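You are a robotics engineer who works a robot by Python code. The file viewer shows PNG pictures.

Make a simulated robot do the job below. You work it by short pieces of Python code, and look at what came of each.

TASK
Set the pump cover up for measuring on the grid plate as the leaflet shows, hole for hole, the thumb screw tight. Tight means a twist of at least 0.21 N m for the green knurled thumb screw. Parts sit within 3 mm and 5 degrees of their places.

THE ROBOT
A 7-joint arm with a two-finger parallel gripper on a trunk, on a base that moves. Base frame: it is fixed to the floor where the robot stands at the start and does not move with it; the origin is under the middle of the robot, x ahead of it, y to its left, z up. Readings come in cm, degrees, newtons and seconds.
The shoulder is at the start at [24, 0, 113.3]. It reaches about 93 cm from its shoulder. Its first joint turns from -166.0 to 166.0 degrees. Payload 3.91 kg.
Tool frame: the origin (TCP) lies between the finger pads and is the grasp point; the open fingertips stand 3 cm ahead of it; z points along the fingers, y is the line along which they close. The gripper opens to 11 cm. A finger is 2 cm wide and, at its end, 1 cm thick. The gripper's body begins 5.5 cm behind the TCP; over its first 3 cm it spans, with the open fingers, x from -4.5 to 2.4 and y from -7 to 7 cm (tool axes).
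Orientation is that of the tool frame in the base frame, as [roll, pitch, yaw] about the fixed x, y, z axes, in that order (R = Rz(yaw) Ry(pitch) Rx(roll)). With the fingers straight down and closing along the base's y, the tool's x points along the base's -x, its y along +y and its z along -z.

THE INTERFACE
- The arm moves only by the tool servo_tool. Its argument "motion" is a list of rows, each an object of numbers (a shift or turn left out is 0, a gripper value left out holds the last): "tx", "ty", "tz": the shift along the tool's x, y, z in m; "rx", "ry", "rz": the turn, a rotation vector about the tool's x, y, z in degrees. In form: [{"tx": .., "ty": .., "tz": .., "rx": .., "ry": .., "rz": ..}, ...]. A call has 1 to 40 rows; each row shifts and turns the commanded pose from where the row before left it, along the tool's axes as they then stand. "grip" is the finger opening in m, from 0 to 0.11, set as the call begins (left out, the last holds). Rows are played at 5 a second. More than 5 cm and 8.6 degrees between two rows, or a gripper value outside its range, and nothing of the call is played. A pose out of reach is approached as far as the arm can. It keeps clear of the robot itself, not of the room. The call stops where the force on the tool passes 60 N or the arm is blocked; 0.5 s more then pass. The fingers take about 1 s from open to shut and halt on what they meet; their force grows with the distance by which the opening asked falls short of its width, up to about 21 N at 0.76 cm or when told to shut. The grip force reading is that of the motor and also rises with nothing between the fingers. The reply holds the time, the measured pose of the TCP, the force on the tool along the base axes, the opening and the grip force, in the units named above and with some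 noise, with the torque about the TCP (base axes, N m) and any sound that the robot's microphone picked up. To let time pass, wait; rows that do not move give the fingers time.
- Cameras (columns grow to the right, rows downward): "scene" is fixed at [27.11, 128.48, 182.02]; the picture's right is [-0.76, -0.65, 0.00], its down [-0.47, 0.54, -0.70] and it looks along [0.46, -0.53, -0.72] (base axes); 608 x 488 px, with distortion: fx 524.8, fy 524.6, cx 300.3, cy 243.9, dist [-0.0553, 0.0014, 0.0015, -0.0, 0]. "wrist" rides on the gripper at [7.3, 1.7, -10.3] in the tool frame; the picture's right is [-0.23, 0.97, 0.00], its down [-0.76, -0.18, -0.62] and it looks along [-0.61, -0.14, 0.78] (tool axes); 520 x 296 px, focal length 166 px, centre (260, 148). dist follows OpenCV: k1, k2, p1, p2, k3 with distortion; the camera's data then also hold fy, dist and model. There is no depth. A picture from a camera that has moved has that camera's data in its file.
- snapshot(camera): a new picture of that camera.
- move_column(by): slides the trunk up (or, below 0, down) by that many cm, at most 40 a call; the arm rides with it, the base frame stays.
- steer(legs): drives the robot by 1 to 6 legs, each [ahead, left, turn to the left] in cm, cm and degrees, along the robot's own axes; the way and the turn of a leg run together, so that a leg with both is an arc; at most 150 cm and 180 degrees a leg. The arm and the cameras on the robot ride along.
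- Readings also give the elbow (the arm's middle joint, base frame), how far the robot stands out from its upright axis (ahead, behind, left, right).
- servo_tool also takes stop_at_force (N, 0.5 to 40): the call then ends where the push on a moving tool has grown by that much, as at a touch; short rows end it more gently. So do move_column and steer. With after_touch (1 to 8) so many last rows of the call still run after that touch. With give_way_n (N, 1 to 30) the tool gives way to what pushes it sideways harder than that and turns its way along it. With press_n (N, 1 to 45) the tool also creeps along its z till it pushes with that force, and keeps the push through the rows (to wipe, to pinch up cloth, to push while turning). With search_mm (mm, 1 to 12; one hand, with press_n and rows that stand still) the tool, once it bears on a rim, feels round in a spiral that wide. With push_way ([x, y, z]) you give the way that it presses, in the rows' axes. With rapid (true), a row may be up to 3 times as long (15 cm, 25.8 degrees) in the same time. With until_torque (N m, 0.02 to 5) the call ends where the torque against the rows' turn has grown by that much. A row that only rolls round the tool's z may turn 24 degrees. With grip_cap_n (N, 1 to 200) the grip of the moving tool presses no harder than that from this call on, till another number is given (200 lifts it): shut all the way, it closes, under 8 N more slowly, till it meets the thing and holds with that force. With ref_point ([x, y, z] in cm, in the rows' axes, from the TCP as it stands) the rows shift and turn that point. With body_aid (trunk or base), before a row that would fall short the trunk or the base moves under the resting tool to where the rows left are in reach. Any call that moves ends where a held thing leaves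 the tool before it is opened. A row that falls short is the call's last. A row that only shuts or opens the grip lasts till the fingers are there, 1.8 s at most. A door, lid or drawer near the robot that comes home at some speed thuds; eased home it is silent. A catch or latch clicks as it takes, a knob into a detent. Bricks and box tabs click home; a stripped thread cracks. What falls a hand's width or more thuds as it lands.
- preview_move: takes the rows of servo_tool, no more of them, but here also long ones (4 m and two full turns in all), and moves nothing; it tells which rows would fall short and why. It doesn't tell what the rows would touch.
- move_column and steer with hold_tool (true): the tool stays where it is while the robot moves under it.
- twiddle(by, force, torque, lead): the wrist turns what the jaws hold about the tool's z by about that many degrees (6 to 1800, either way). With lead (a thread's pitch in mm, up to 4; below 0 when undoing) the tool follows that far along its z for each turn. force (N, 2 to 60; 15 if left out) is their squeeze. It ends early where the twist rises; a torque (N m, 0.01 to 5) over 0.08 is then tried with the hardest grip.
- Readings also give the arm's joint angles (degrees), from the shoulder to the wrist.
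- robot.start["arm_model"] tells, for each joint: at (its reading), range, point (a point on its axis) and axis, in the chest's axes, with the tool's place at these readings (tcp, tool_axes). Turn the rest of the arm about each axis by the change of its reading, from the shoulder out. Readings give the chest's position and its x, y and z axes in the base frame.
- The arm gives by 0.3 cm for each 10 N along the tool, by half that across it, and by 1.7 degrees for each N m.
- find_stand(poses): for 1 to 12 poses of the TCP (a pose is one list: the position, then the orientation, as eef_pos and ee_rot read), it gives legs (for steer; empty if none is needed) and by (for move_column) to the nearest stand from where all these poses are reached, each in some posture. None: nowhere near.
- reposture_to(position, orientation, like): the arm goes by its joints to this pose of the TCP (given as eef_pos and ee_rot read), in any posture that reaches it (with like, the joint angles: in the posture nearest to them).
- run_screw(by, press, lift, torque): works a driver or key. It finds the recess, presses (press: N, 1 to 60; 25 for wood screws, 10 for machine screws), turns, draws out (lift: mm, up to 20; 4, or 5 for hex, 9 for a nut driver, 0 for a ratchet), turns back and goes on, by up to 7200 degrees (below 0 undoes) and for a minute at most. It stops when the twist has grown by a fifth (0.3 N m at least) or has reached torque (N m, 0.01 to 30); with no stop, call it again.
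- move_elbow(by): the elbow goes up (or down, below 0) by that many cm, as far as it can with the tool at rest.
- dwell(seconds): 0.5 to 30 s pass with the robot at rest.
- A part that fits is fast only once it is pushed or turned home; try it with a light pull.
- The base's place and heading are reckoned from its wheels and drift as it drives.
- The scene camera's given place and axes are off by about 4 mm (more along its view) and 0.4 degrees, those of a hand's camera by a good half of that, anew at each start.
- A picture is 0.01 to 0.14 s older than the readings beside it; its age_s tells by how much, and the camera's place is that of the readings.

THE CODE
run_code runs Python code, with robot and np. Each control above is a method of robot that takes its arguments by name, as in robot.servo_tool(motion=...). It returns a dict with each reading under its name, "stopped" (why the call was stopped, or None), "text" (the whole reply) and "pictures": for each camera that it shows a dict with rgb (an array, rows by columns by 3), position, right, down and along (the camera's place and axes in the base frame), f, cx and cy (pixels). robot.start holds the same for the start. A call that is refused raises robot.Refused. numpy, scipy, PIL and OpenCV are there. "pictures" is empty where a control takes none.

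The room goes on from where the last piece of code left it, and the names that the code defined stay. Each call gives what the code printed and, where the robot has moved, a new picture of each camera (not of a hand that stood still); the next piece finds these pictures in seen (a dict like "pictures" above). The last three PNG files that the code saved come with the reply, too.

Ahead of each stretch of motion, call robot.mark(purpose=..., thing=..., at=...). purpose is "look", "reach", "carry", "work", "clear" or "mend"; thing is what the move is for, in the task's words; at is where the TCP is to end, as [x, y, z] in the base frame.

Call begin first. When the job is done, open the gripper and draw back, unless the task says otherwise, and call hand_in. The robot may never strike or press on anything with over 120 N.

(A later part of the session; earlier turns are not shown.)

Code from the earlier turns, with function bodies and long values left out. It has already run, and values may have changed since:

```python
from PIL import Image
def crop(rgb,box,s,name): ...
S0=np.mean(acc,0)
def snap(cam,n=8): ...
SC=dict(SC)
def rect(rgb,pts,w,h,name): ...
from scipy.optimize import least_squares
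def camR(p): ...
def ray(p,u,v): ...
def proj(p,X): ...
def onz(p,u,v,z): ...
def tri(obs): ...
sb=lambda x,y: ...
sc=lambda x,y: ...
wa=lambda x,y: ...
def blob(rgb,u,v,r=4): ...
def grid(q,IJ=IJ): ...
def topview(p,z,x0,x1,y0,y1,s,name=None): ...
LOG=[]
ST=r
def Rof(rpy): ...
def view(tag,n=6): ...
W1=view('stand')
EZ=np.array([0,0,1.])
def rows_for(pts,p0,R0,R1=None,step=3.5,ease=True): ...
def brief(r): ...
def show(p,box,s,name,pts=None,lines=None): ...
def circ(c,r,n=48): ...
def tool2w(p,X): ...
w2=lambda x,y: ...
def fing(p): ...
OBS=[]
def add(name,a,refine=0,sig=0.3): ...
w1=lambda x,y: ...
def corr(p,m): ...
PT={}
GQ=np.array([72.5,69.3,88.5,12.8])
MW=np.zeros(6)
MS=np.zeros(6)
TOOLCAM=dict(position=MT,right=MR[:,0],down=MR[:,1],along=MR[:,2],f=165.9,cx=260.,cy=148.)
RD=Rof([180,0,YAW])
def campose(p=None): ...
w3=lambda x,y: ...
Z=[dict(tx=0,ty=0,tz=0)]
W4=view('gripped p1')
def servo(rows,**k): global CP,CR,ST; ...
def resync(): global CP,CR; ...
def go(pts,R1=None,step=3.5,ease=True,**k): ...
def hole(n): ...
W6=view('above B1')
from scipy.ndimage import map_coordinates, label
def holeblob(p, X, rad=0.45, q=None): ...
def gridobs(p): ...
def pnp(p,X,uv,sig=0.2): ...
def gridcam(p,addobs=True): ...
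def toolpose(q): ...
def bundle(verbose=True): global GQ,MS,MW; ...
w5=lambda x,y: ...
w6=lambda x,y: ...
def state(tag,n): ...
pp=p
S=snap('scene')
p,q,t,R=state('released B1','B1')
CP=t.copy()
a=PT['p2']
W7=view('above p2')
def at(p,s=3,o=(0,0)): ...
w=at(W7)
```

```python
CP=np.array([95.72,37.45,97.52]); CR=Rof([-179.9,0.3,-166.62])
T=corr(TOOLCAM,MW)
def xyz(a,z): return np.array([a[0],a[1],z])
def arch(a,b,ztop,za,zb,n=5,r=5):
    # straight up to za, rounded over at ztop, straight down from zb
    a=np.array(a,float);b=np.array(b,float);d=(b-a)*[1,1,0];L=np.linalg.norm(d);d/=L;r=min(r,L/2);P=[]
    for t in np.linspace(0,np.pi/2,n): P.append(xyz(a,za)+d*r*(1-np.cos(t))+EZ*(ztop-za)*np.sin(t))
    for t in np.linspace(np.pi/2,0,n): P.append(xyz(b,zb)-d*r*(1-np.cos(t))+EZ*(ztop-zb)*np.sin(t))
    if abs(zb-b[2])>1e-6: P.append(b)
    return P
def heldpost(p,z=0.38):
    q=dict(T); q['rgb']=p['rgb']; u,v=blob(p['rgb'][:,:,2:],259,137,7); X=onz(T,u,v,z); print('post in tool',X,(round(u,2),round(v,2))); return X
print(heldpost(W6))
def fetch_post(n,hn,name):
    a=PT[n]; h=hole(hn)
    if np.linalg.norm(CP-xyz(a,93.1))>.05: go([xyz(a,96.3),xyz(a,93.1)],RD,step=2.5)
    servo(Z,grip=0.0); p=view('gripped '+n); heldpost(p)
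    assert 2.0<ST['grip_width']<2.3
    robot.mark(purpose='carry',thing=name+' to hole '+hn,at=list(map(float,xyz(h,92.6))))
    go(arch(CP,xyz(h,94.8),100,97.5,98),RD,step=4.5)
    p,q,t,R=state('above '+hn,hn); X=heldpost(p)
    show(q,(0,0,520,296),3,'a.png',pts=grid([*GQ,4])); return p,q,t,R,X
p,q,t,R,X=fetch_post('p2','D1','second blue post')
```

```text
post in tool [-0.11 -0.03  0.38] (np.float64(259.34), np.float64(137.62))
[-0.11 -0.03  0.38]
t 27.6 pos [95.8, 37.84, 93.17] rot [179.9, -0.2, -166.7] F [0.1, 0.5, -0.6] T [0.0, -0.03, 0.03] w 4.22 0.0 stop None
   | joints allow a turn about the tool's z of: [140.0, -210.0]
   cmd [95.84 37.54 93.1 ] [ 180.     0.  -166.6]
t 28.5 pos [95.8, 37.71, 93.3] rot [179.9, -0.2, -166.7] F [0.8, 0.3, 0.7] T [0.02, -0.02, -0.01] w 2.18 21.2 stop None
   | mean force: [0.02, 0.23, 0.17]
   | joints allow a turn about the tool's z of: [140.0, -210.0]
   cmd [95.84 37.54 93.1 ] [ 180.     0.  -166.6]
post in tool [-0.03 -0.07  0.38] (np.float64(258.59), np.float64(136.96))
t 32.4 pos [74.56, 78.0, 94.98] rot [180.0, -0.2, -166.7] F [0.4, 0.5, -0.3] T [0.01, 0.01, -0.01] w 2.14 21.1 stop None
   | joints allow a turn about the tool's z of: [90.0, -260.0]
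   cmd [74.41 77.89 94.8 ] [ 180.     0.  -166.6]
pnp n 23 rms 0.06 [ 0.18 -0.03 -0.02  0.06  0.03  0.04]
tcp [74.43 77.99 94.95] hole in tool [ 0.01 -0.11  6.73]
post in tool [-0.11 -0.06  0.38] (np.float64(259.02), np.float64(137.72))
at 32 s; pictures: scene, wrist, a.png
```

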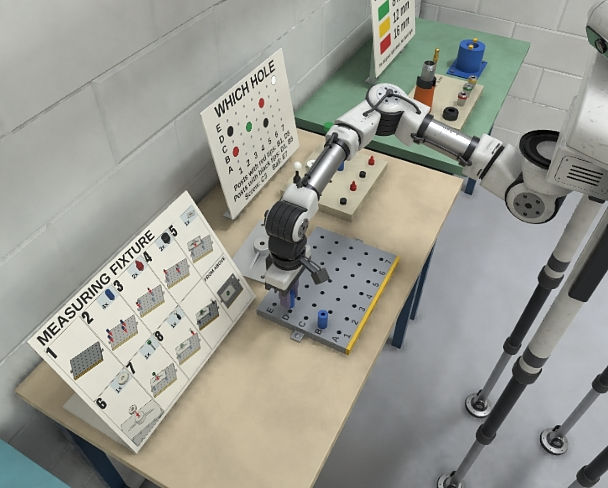

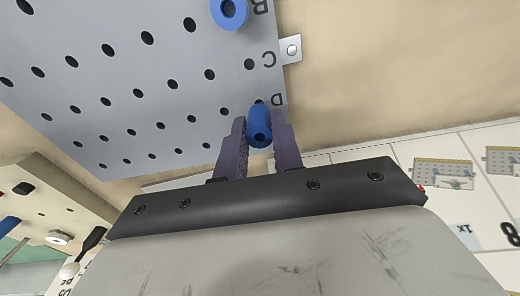

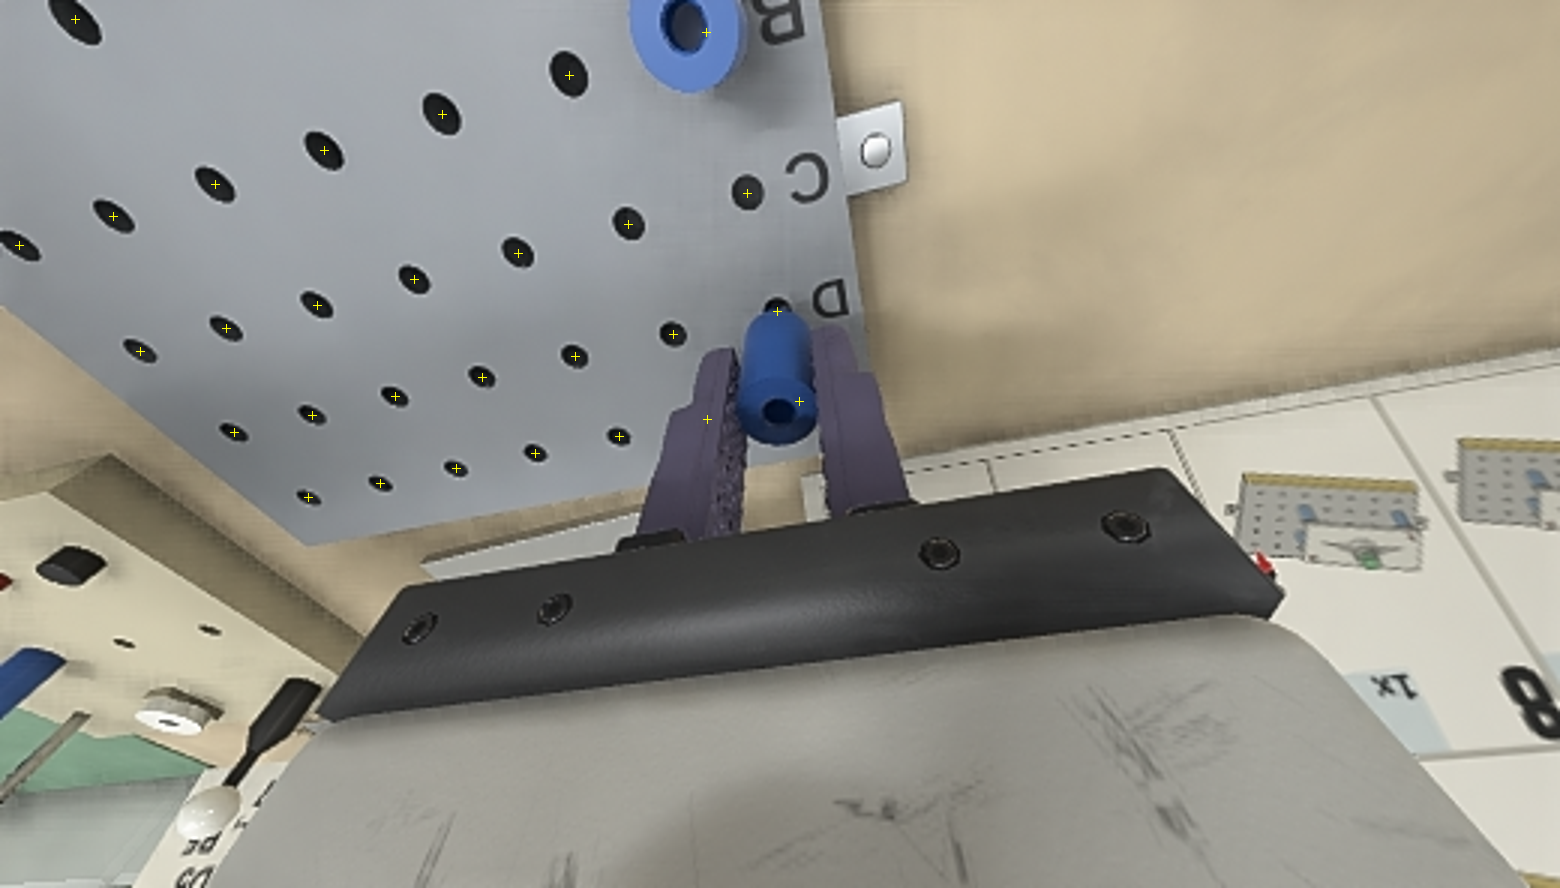

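```python
from scipy.ndimage import gaussian_filter1d
def fitcirc(q,c,r,a0=0,a1=360,win=0.25,free_r=False,n=40,rgb=None):
    rgb=q['rgb'] if rgb is None else rgb; c=np.array(c,float); th=np.radians(np.linspace(a0,a1,n)); D=np.c_[np.cos(th),np.sin(th),0*th]
    for it in range(3):
        s=np.linspace(-win,win,41); P=[];Wt=[]
        for d in D:
            uv=proj(q,c+np.outer(r+s,d)); I=np.stack([map_coordinates(rgb[:,:,k],[uv[:,1],uv[:,0]],order=1,mode='nearest') for k in range(3)],1)
            ppx=np.linalg.norm(uv[1]-uv[0]); g=np.linalg.norm(gaussian_filter1d(I,max(.5/ppx,1),axis=0,order=1,mode='nearest'),axis=1)
            k=np.argmax(g); P.append(c+(r+s[k])*d); Wt.append(g[k]/ppx)
        P=np.array(P);Wt=np.sqrt(np.clip(np.array(Wt)/np.median(Wt),0,1))
        f=least_squares(lambda x:Wt*(np.hypot(*(P[:,:2]-x[:2]).T)-(x[2] if free_r else r)),[c[0],c[1],r],loss='cauchy',f_scale=.03)
        c[:2]=f.x[:2]; r=f.x[2] if free_r else r; win=max(win*.8,.18)
    return c,round(float(r),3),round(float(np.median(abs(f.fun))),3)
def heldpost(p,z=0.38):
    a=fitcirc(T,[0,-.05,z],.42,rgb=p['rgb'],free_r=True); b=fitcirc(T,[0,-.05,z+4],1.08,-45,70,rgb=p['rgb'])
    print('post top',a,'bottom',b); return b[0]
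for k in (W4,W6,LOG[-2],LOG[-1]): heldpost(k)
def postcheck(q,n):
    a=fitcirc(q,hole(n)+4*EZ,.42,free_r=True); b=fitcirc(q,hole(n)+4*EZ,1.1,free_r=True); print(n,a[0]-hole(n),a[1:],b[0]-hole(n),b[1:])
postcheck(q,'B1')
```

```text
post top (array([-0.05, -0.05,  0.38]), 0.416, 0.009) bottom (array([-0.06, -0.05,  4.38]), 1.08, 0.009)
post top (array([-0.08, -0.05,  0.38]), 0.439, 0.01) bottom (array([-0.05, -0.05,  4.38]), 1.08, 0.009)
post top (array([-0.01, -0.06,  0.38]), 0.406, 0.01) bottom (array([-0.02, -0.05,  4.38]), 1.08, 0.009)
post top (array([-0.02, -0.02,  0.38]), 0.416, 0.01) bottom (array([-0.  , -0.04,  4.38]), 1.08, 0.009)
B1 [-0.  0.  4.] (0.452, 0.025) [-0.01  0.    4.  ] (1.107, 0.011)
at 32 s; pictures: none, as the robot has not moved
```

```python
robot.mark(purpose='work',thing='second blue post, pressed into D1',at=list(map(float,xyz(hole('D1'),92.7))))
servo([dict(ty=-.0007,tz=.004),dict(tz=.004)]+[dict(tz=.003)]*3+[dict(tz=.002)]*2+Z*2,stop_at_force=4)
p,q,t,R=state('in D1','D1'); heldpost(p,.5)
if not ST['stopped']:
    servo([dict(tz=.003),dict(tz=.003)]+Z*2)
    p,q,t,R=state('press D1','D1'); heldpost(p,.5); postcheck(q,'D1')
show(q,(200,70,320,170),8,'a.png',lines=[circ(hole('D1'),1.1),circ(hole('D1')+4*EZ,1.1),circ(hole('D1')+4*EZ,.42)])
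```

```text
t 34.3 pos [74.39, 77.88, 92.93] rot [179.6, -0.3, -166.8] F [0.0, 2.4, -0.5] T [0.16, 0.03, 0.0] w 2.14 20.8 stop None
   | mean force: [0.07, 1.91, 0.62]
   | joints allow a turn about the tool's z of: [90.0, -260.0]
   cmd [74.43 77.83 92.7 ] [ 180.     0.  -166.6]
pnp n 22 rms 0.07 [-0.    0.01 -0.04 -0.02  0.07  0.03]
tcp [74.42 77.91 92.87] hole in tool [-0.01 -0.04  4.65]
post top (array([-0.1 , -0.04,  0.5 ]), 0.419, 0.01) bottom (array([-0.07, -0.06,  4.5 ]), 1.08, 0.009)
t 35.2 pos [74.46, 77.95, 92.53] rot [179.5, -0.1, -166.7] F [-0.3, 4.0, 6.2] T [0.1, -0.05, 0.01] w 2.14 21.4 stop None
   | mean force: [0.5, 3.82, 5.88]
   | joints allow a turn about the tool's z of: [90.0, -260.0]
   cmd [74.43 77.83 92.1 ] [ 180.     0.  -166.6]
pnp n 22 rms 0.08 [-0.01 -0.03  0.04  0.01  0.07  0.  ]
tcp [74.42 77.89 92.55] hole in tool [ 0.   -0.04  4.33]
post top (array([-0.11, -0.04,  0.5 ]), 0.421, 0.009) bottom (array([-0.07, -0.06,  4.5 ]), 1.08, 0.009)
D1 [-0.   -0.01  4.  ] (0.411, 0.01) [ 0.01 -0.06  4.  ] (1.12, 0.031)
at 35 s; pictures: scene, wrist, a.png
```

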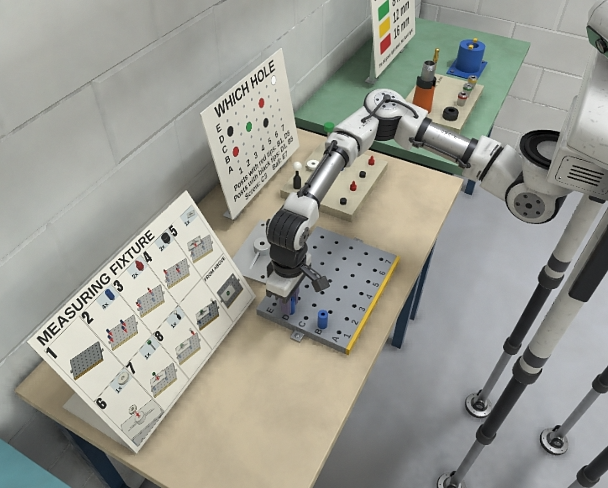

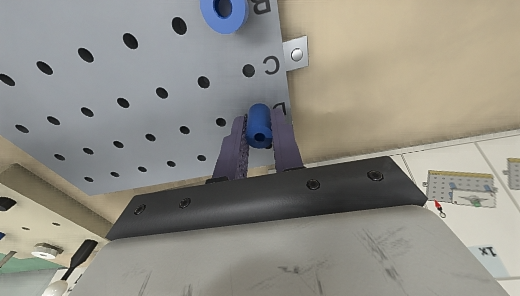

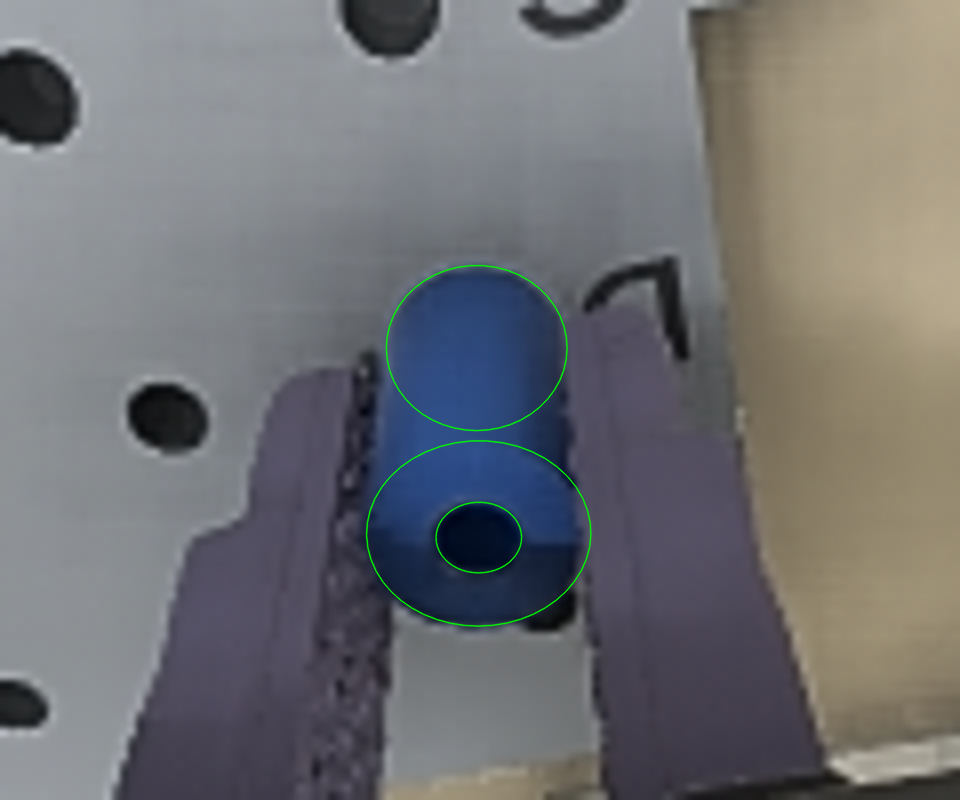

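```python
servo([dict(ty=.0005,tz=.003)]+Z*2)
p,q,t,R=state('press D1','D1'); heldpost(p,.35); postcheck(q,'D1')
servo([dict(tz=-.004),dict(tz=-.003)]+Z*3)
p,q,t,R=state('pull D1','D1'); heldpost(p,.35); postcheck(q,'D1')
```

```text
t 35.9 pos [74.45, 77.98, 92.52] rot [179.8, 0.0, -166.7] F [-0.7, 1.2, 11.4] T [-0.03, 0.05, 0.02] w 2.14 21.1 stop None
   | mean force: [0.28, 0.44, 10.83]
   | joints allow a turn about the tool's z of: [90.0, -260.0]
   cmd [74.42 77.87 91.8 ] [ 180.     0.  -166.6]
pnp n 22 rms 0.07 [-0.13  0.07 -0.06 -0.01  0.04  0.  ]
tcp [74.42 77.91 92.52] hole in tool [ 0.   -0.03  4.3 ]
post top (array([-0.  , -0.02,  0.35]), 0.414, 0.009) bottom (array([-0.01, -0.04,  4.35]), 1.08, 0.008)
D1 [-0.02  0.    4.  ] (0.41, 0.01) [ 0.01 -0.04  4.  ] (1.114, 0.028)
t 37.0 pos [74.28, 78.1, 92.66] rot [179.8, -0.1, -166.7] F [-0.5, 0.2, -0.5] T [0.02, -0.03, -0.03] w 2.14 20.8 stop None
   | mean force: [-0.06, 0.4, -0.75]
   | joints allow a turn about the tool's z of: [90.0, -260.0]
   cmd [74.42 77.87 92.5 ] [ 180.     0.  -166.6]
pnp n 22 rms 0.08 [ 0.03 -0.02 -0.06  0.02  0.03  0.04]
tcp [74.43 77.92 92.62] hole in tool [-0.   -0.04  4.4 ]
post top (array([-0.  , -0.02,  0.35]), 0.413, 0.011) bottom (array([-0.01, -0.04,  4.35]), 1.08, 0.009)
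D1 [0.05 0.01 4.  ] (0.415, 0.011) [ 0.08 -0.03  4.  ] (1.122, 0.029)
at 37 s; pictures: scene, wrist
```

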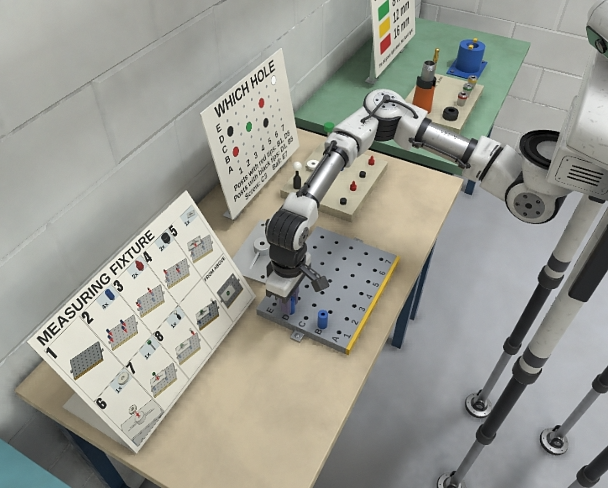

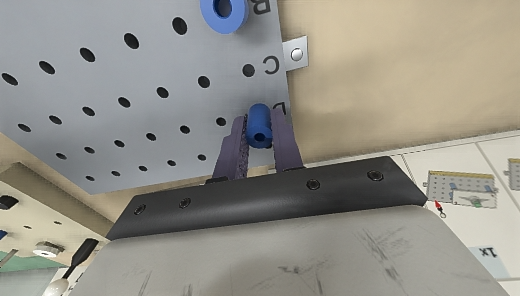

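```python
servo([dict(tz=-.0015),dict(tz=-.0015)]+Z*3,stop_at_force=3.5)
p,q,t,R=state('pull D1','D1'); heldpost(p,.35)
```

```text
t 38.2 pos [74.28, 77.99, 92.95] rot [179.8, -0.1, -166.7] F [-1.0, -0.2, -0.9] T [0.0, -0.02, -0.02] w 2.14 21.2 stop None
   | mean force: [0.18, 0.06, -0.73]
   | joints allow a turn about the tool's z of: [90.0, -260.0]
   cmd [74.42 77.87 92.8 ] [ 180.     0.  -166.6]
pnp n 22 rms 0.08 [-0.05  0.03  0.05  0.03  0.07 -0.02]
tcp [74.42 77.93 92.91] hole in tool [-0.   -0.05  4.69]
post top (array([-0.  , -0.02,  0.35]), 0.414, 0.011) bottom (array([-0.01, -0.04,  4.35]), 1.08, 0.007)
at 38 s; pictures: scene, wrist
```

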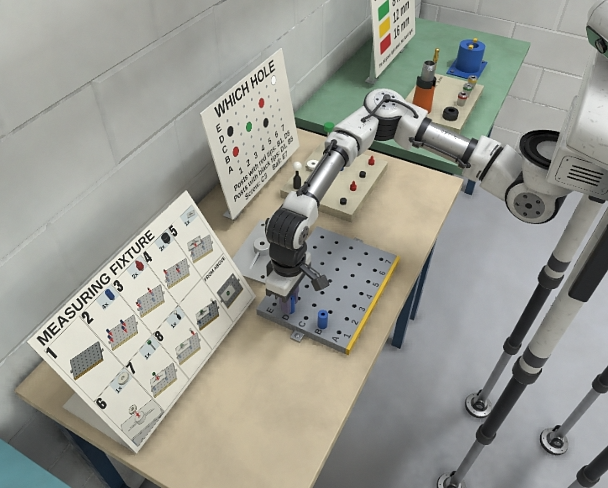

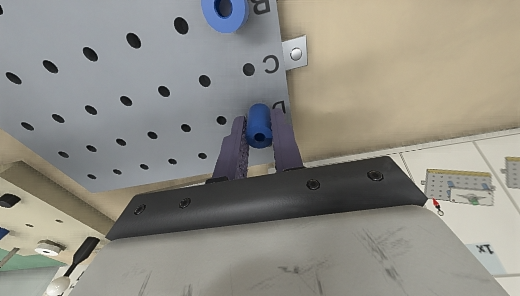

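```python
def cr(p,box,s,name):
    im=Image.fromarray(np.clip(p['rgb'],0,255).astype(np.uint8)).crop(box); im.resize((im.width*s,im.height*s),Image.LANCZOS).rotate(180).save(name)
cr(W6,(420,160,520,290),8,'a.png'); cr(LOG[-2],(400,140,520,270),8,'b.png')
crop(S0,(85,265,165,360),12,'c.png')
```

```text
at 38 s; pictures: a.png, b.png, c.png
```

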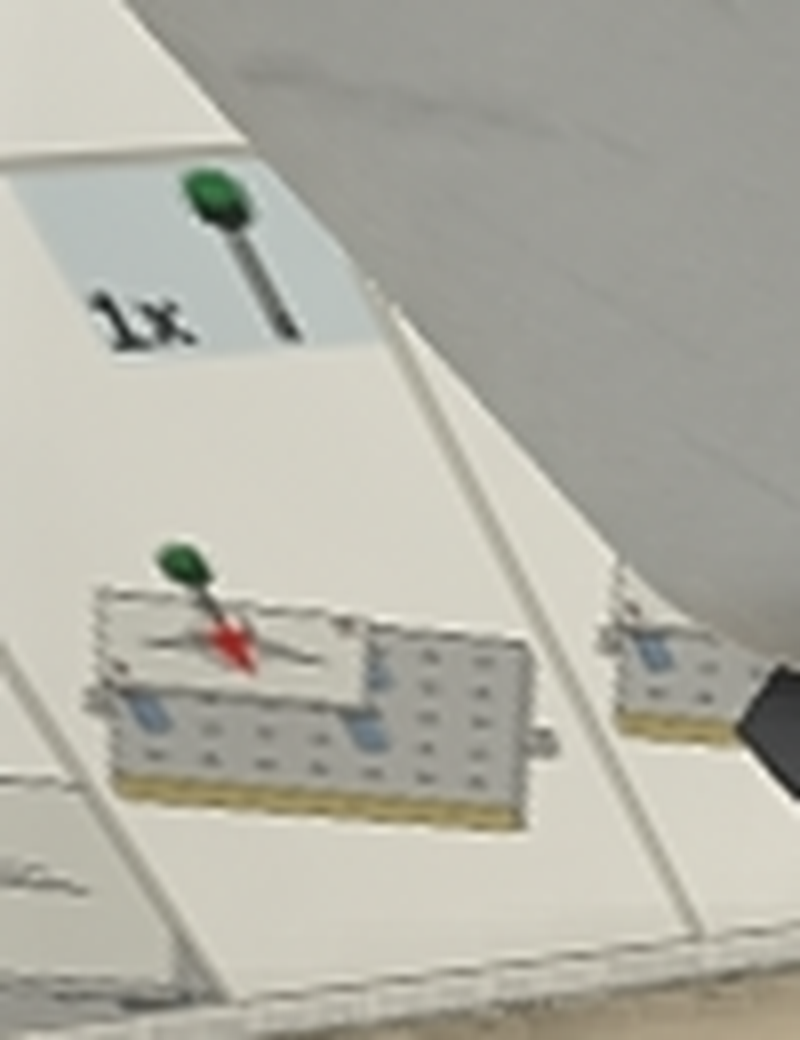

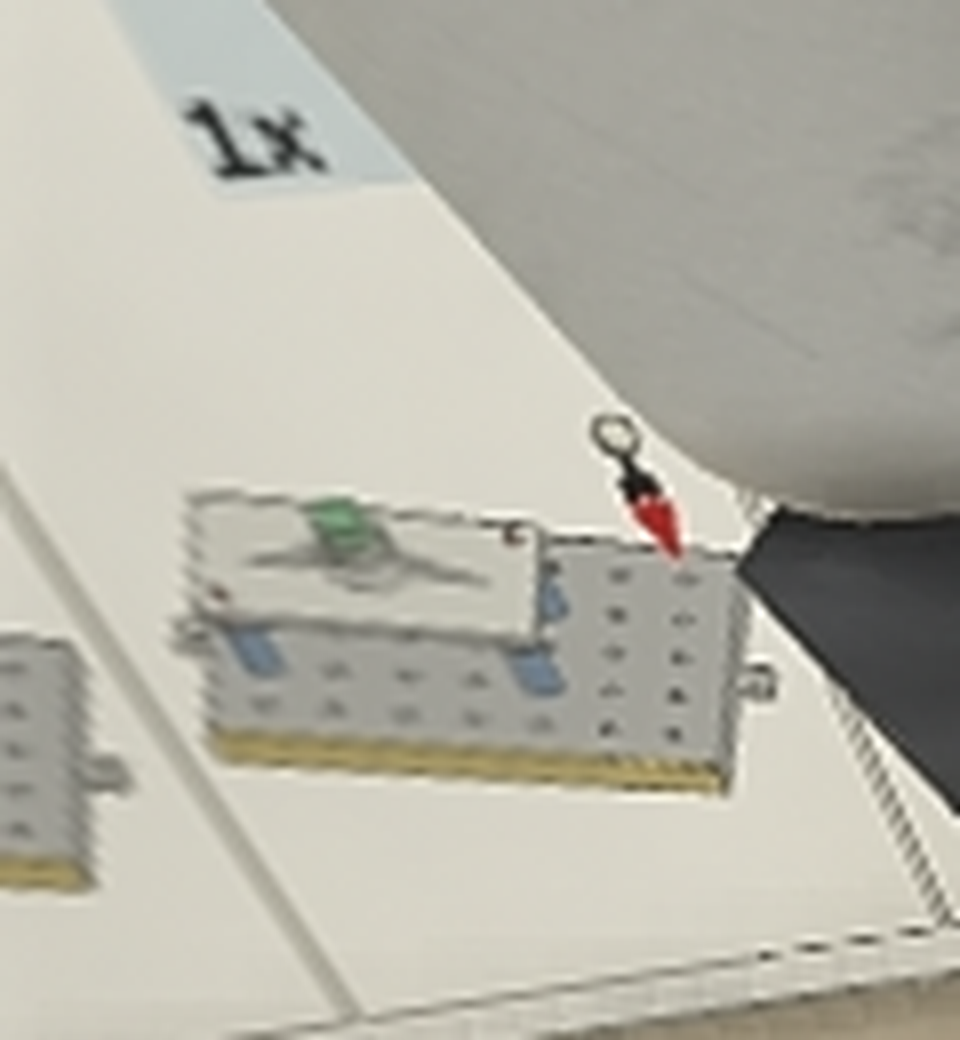

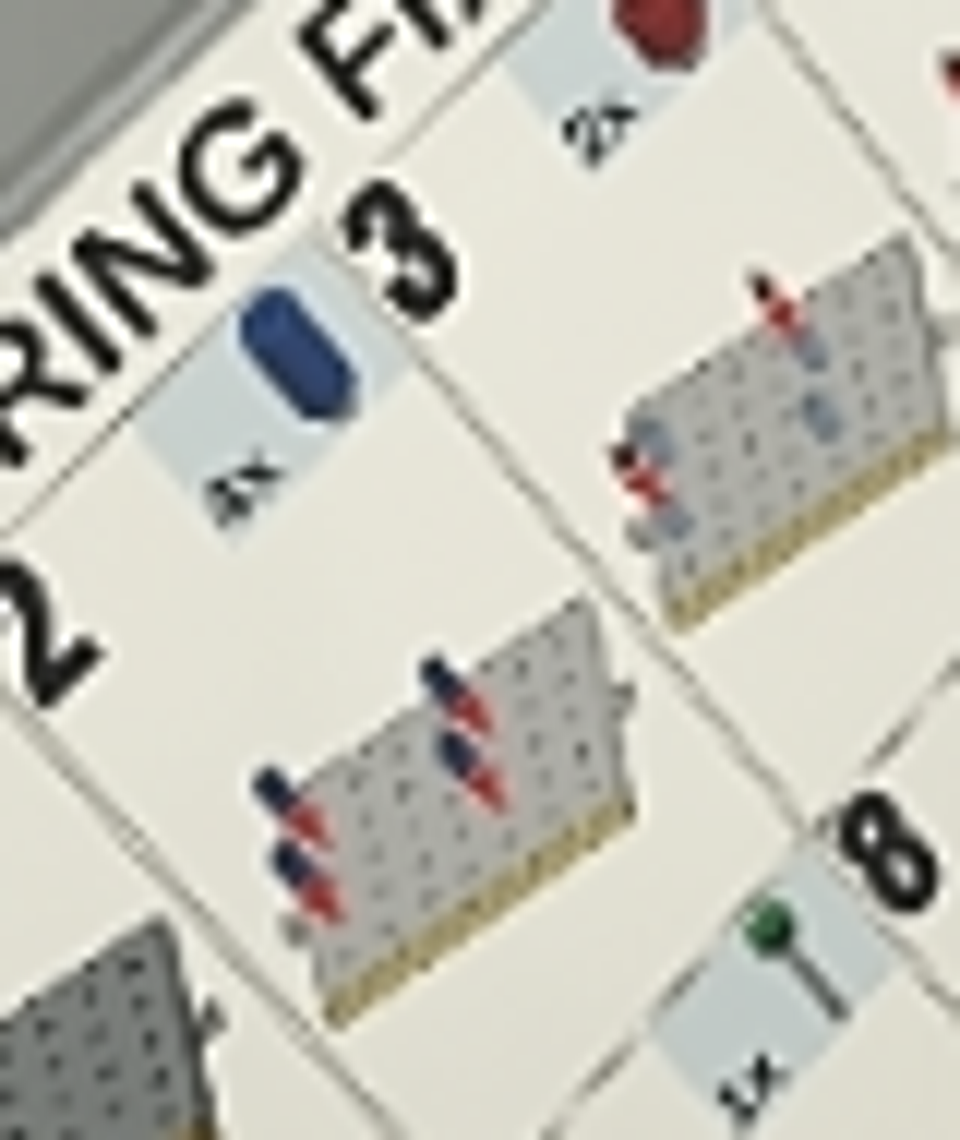

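```python
CP=t.copy(); CR=Rof([179.87,-0.1,-166.68])
servo([dict(tz=.004),dict(tz=.004)]+Z)
robot.mark(purpose='clear',thing='second blue post',at=list(map(float,xyz(CP,98))))
servo([dict(tz=-.004)]+Z*2,grip=0.042)
p,q,t,R=state('released D1','D1'); postcheck(q,'D1')
a=PT['p3']; robot.mark(purpose='reach',thing='third blue post',at=list(map(float,xyz(a,93.1))))
go(arch(CP,xyz(a,93.1),100,96.5,97.5),RD,step=4.5)
p=view('at p3'); heldpost(p); show(p,(200,70,320,170),8,'b.png')
```

```text
t 38.9 pos [74.51, 77.91, 92.62] rot [179.8, 0.0, -166.7] F [0.1, 0.0, 6.1] T [-0.04, 0.03, 0.03] w 2.14 20.8 stop None
   | joints allow a turn about the tool's z of: [90.0, -260.0]
   cmd [74.42 77.93 92.11] [ 179.87   -0.1  -166.68]
t 39.6 pos [74.51, 77.89, 92.62] rot [179.9, 0.0, -166.7] F [0.4, 0.7, -0.3] T [0.0, 0.0, 0.02] w 4.25 0.1 stop None
   | mean force: [-0.25, 0.14, 0.62]
   | joints allow a turn about the tool's z of: [90.0, -260.0]
   cmd [74.42 77.93 92.51] [ 179.87   -0.1  -166.68]
pnp n 20 rms 0.07 [-0.06  0.02 -0.04  0.02  0.06 -0.  ]
tcp [74.44 77.91 92.51] hole in tool [ 0.01 -0.02  4.29]
D1 [0.02 0.01 4.  ] (0.437, 0.017) [0.04 0.01 4.  ] (1.101, 0.008)
t 43.8 pos [97.54, 31.23, 93.3] rot [179.9, 0.0, -166.6] F [-0.6, -0.3, -0.2] T [0.01, -0.01, -0.02] w 4.25 0.1 stop None
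   | joints allow a turn about the tool's z of: [150.0, -200.0]
   cmd [97.37 31.17 93.1 ] [ 180.     0.  -166.6]
post top (array([0.23, 0.08, 0.38]), 0.411, 0.009) bottom (array([0.19, 0.08, 4.38]), 1.08, 0.008)
at 44 s; pictures: scene, wrist, b.png
```

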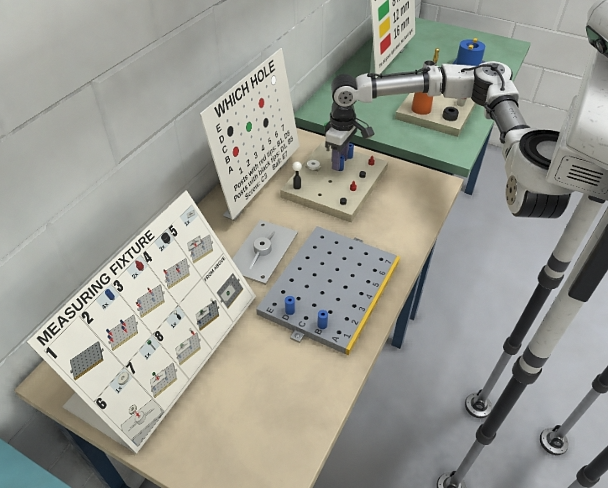

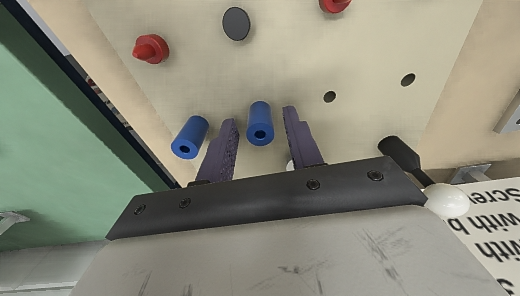

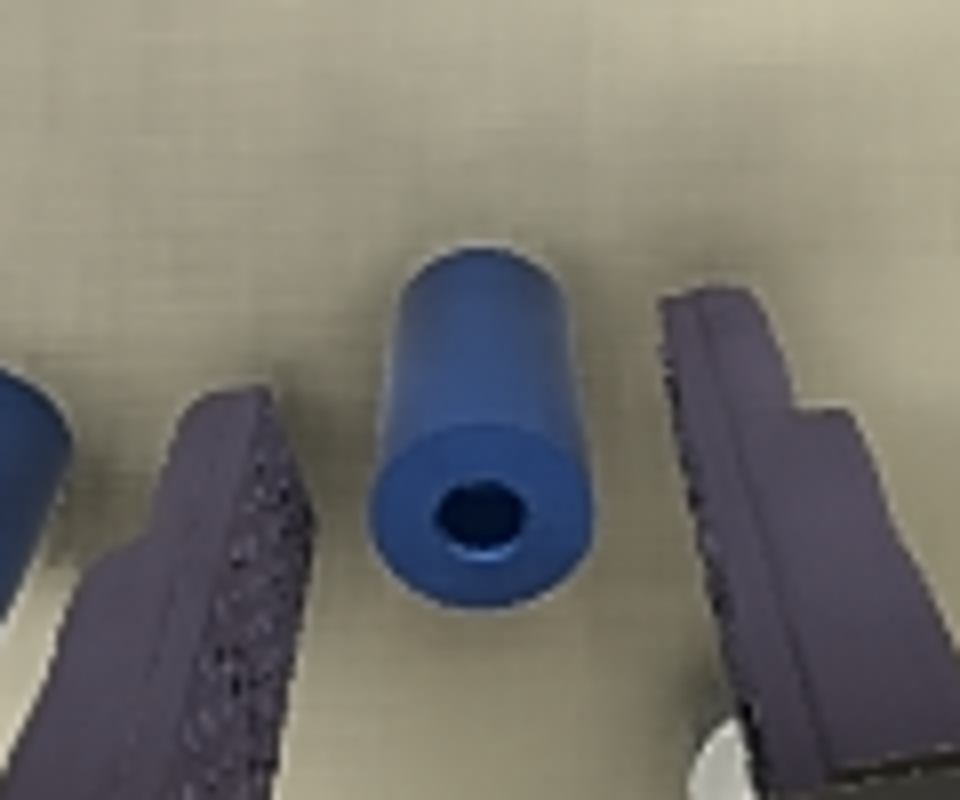

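```python
Wp3=p
def take_post(n,hn,name,dx=0,dy=0):
    h=hole(hn)
    servo([dict(tx=dx/100,ty=dy/100)]+Z*3,grip=0.0)
    if ST['grip_force']<19: servo(Z,grip=0.0)
    p=view('gripped '+n); heldpost(p)
    assert 2.0<ST['grip_width']<2.3
    robot.mark(purpose='carry',thing=name+' to hole '+hn,at=list(map(float,xyz(h,92.6))))
    go(arch(CP,xyz(h,94.8),100,97.5,98),RD,step=4.5)
    p,q,t,R=state('above '+hn,hn); X=heldpost(p)
    show(q,(0,0,520,296),3,'a.png',pts=grid([*GQ,4])); return p,q,t,R,X
p,q,t,R,X=take_post('p3','B5','third blue post',.14,.1)
```

```text
t 44.9 pos [97.21, 31.39, 93.36] rot [180.0, 0.0, -166.6] F [-1.0, 0.2, 0.7] T [-0.02, 0.04, -0.02] w 2.16 21.0 stop None
   | mean force: [-0.26, 0.01, 0.12]
   | joints allow a turn about the tool's z of: [150.0, -200.0]
   cmd [97.21 31.24 93.1 ] [ 180.     0.  -166.6]
post top (array([ 0.02, -0.02,  0.38]), 0.408, 0.018) bottom (array([ 0.  , -0.03,  4.38]), 1.08, 0.009)
t 48.3 pos [70.2, 60.52, 94.92] rot [180.0, 0.0, -166.6] F [0.0, 0.0, -0.7] T [0.02, 0.03, -0.02] w 2.16 21.6 stop None
   | joints allow a turn about the tool's z of: [80.0, -260.0]
   cmd [70.31 60.48 94.8 ] [-180.     0.  -166.6]
pnp n 18 rms 0.06 [ 0.03  0.03 -0.03 -0.15  0.05 -0.02]
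tcp [70.32 60.48 94.86] hole in tool [0.01 0.02 6.64]
post top (array([-0.04, -0.04,  0.38]), 0.435, 0.008) bottom (array([ 0.02, -0.01,  4.38]), 1.08, 0.011)
at 48 s; pictures: scene, wrist, a.png
```

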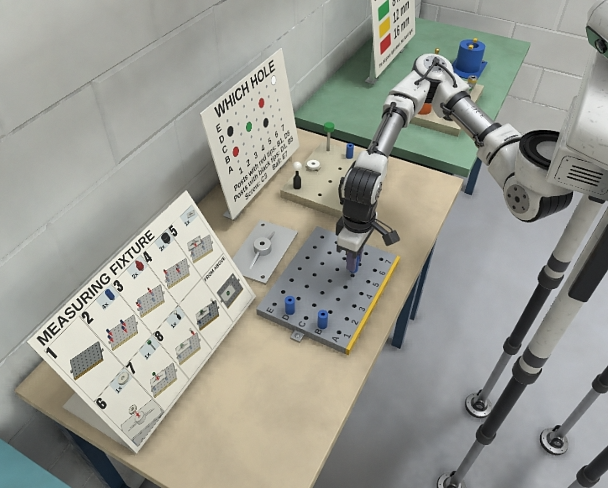

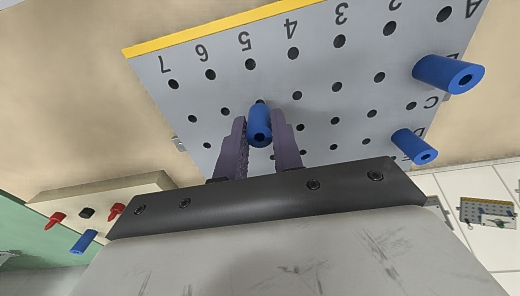

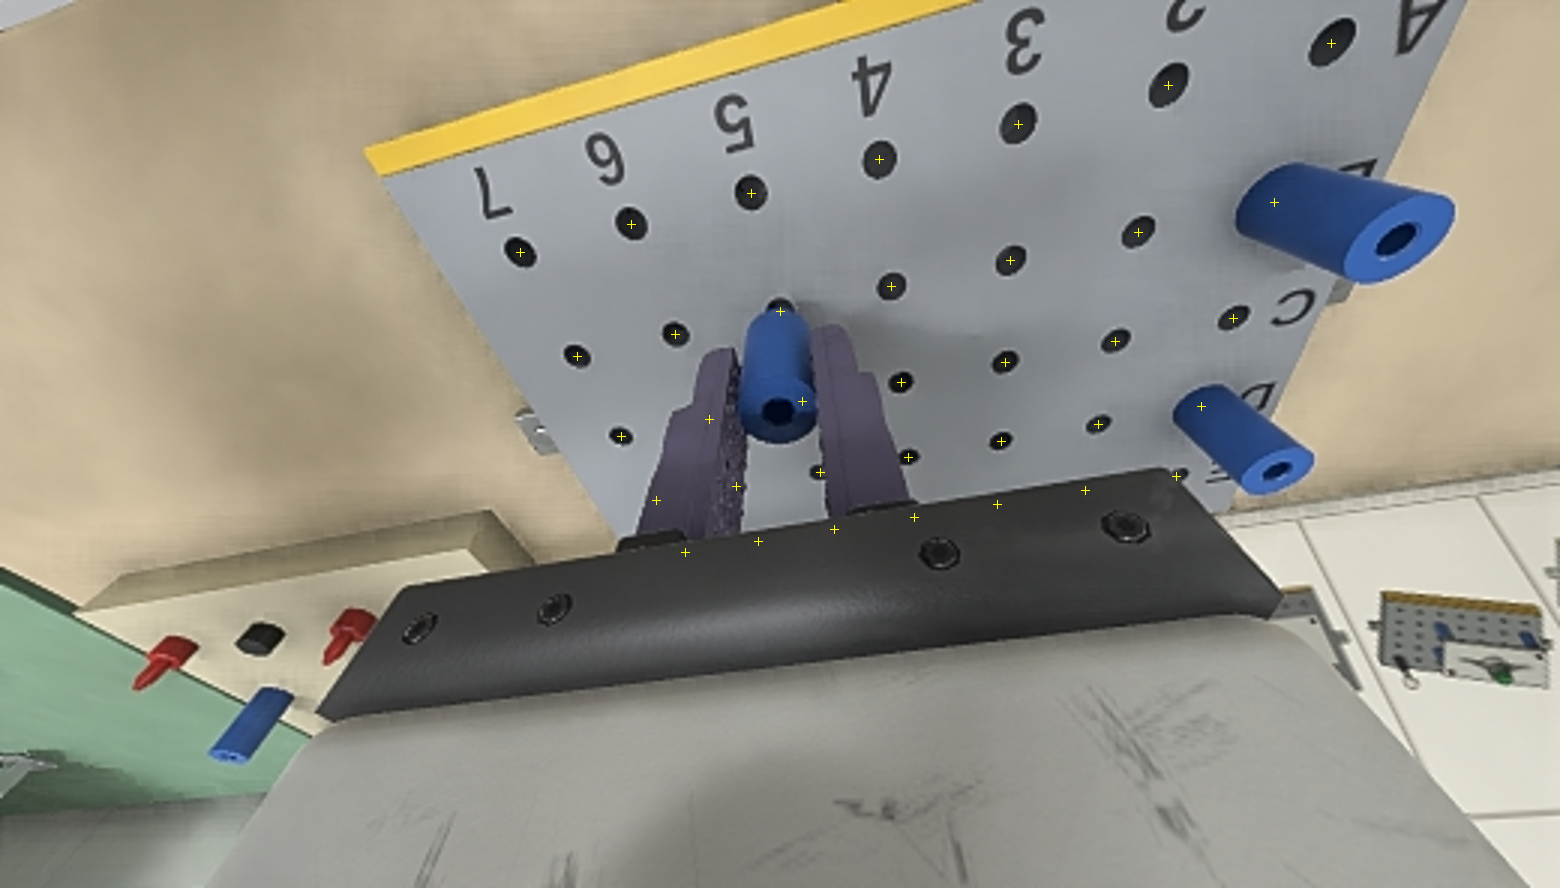

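```python
def down_rows(d,dx=0,dy=0,step=.3):
    n=int(np.ceil(d/step)); r=[dict(tz=d/n/100) for i in range(n)]; r[0].update(tx=dx/100,ty=dy/100); return r
def seat_post(hn,name,t,R,X):
    global CP
    CP=t.copy(); e=R.inv().apply(hole(hn)-t)-X
    robot.mark(purpose='work',thing=name+', pressed into '+hn,at=list(map(float,xyz(hole(hn),92.6))))
    servo(down_rows(e[2]+.5,e[0],e[1])+Z*2,stop_at_force=14)
    p,q,t,R=state('press '+hn,hn); heldpost(p); postcheck(q,hn)
    a=fitcirc(q,hole(hn)+4*EZ,.42,free_r=True)[0]-hole(hn)
    assert abs(t[2]-92.6)<.2 and np.hypot(*a[:2])<.1
    robot.mark(purpose='clear',thing=name,at=list(map(float,xyz(CP,98))))
    servo([dict(tz=float(CP[2]-t[2])/100+.0005)]+Z*2,grip=0.042)
seat_post('B5','third blue post',t,R,X)
a=PT['p4']; robot.mark(purpose='reach',thing='fourth blue post',at=list(map(float,xyz(a,93.1))))
go(arch(CP,xyz(a,93.1),100,96.5,97.5),RD,step=4.5)
p=view('at p4'); Wp4=p; X=heldpost(p); show(p,(200,70,320,170),8,'b.png')
```

```text
t 51.1 pos [70.3, 60.61, 92.65] rot [180.0, -0.1, -166.6] F [-3.0, -0.7, 0.4] T [-0.05, 0.1, -0.02] w 2.12 21.3 stop stopped in row 11: the force on the tool changed by as much as was asked; the commanded pose now lies on the row's line, as far along as the tool got
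   | joints allow a turn about the tool's z of: [80.0, -260.0]
   | stopped in row 11: the force on the tool changed by as much as was asked; the commanded pose now lies on the row's line, as far along as the tool got
   cmd [70.34 60.52 92.68] [-180.     0.  -166.6]
pnp n 16 rms 0.09 [ 0.08 -0.11  0.03 -0.07 -0.01  0.03]
tcp [70.32 60.52 92.62] hole in tool [ 0.01 -0.03  4.4 ]
post top (array([-0.03, -0.04,  0.38]), 0.44, 0.01) bottom (array([ 0.  , -0.03,  4.38]), 1.08, 0.008)
B5 [ 0.06 -0.    4.  ] (0.44, 0.01) [ 0.03 -0.    4.  ] (1.101, 0.017)
t 51.8 pos [70.34, 60.52, 92.4] rot [180.0, -0.1, -166.6] F [0.3, -0.3, 0.1] T [0.01, -0.02, -0.03] w 4.24 0.0 stop None
   | mean force: [-0.06, -0.02, -0.03]
   | joints allow a turn about the tool's z of: [80.0, -260.0]
   cmd [70.34 60.52 92.57] [-180.     0.  -166.6]
t 55.8 pos [98.98, 24.91, 92.97] rot [179.9, 0.0, -166.6] F [0.2, 0.6, -0.1] T [0.01, 0.0, -0.02] w 4.24 0.0 stop None
   | joints allow a turn about the tool's z of: [150.0, -190.0]
   cmd [98.87 24.84 93.1 ] [-180.     0.  -166.6]
post top (array([-0.09,  0.07,  0.38]), 0.413, 0.01) bottom (array([-0.04,  0.08,  4.38]), 1.08, 0.008)
at 56 s; pictures: scene, wrist, b.png
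```

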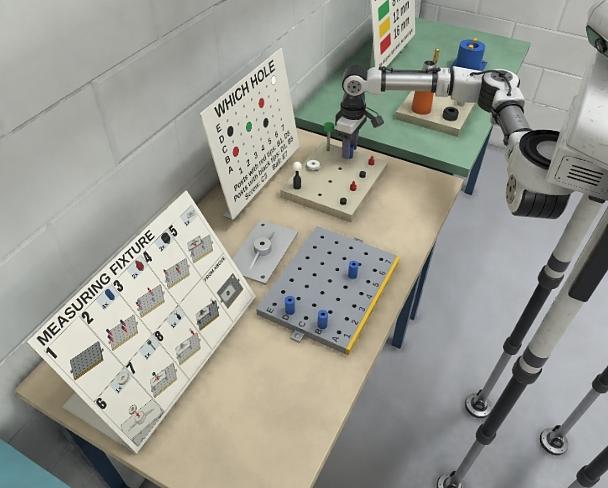

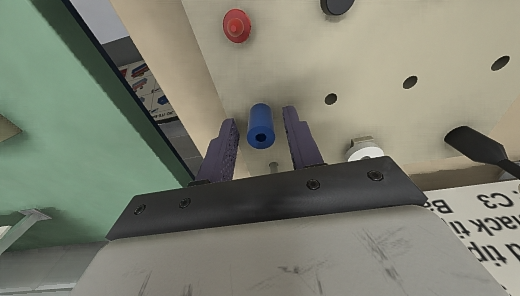

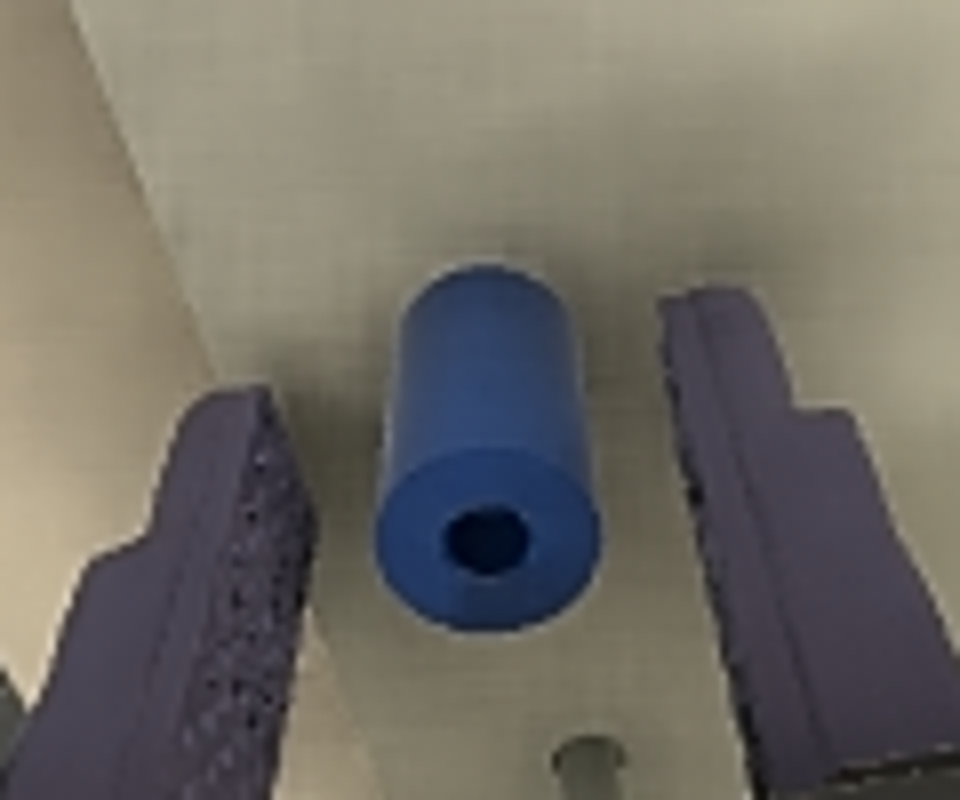

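```python
p,q,t,R,X=take_post('p4','D5','fourth blue post',0,.11)
for n in('B1','D1','B5'): postcheck(q,n)
```

```text
t 56.7 pos [98.94, 25.0, 93.07] rot [179.9, 0.0, -166.6] F [-0.5, -0.9, -0.3] T [0.03, 0.02, -0.03] w 2.12 20.9 stop None
   | mean force: [-0.08, -0.06, 0.5]
   | joints allow a turn about the tool's z of: [150.0, -190.0]
   cmd [98.84 24.94 93.1 ] [-180.     0.  -166.6]
post top (array([-0.15, -0.07,  0.38]), 0.424, 0.011) bottom (array([-0.11, -0.06,  4.38]), 1.08, 0.009)
t 60.4 pos [78.13, 62.24, 94.65] rot [179.9, 0.0, -166.6] F [0.7, 0.4, -0.7] T [-0.01, -0.01, 0.0] w 2.12 20.7 stop None
   | joints allow a turn about the tool's z of: [90.0, -250.0]
   cmd [78.1  62.33 94.8 ] [-180.     0.  -166.6]
pnp n 18 rms 0.08 [ 0.03 -0.02  0.08 -0.03 -0.03 -0.02]
tcp [78.11 62.21 94.58] hole in tool [-0.01  0.12  6.36]
post top (array([-0.18, -0.07,  0.38]), 0.434, 0.01) bottom (array([-0.09, -0.04,  4.38]), 1.08, 0.016)
B1 [-0.05  0.25  4.  ] (0.329, 0.11) [-0.05 -0.09  4.  ] (1.208, 0.101)
D1 [ 0.01 -0.06  4.  ] (0.394, 0.01) [0.02 0.01 4.  ] (1.098, 0.009)
B5 [0.03 0.02 4.  ] (0.456, 0.01) [0.02 0.02 4.  ] (1.103, 0.009)
at 60 s; pictures: scene, wrist, a.png
```

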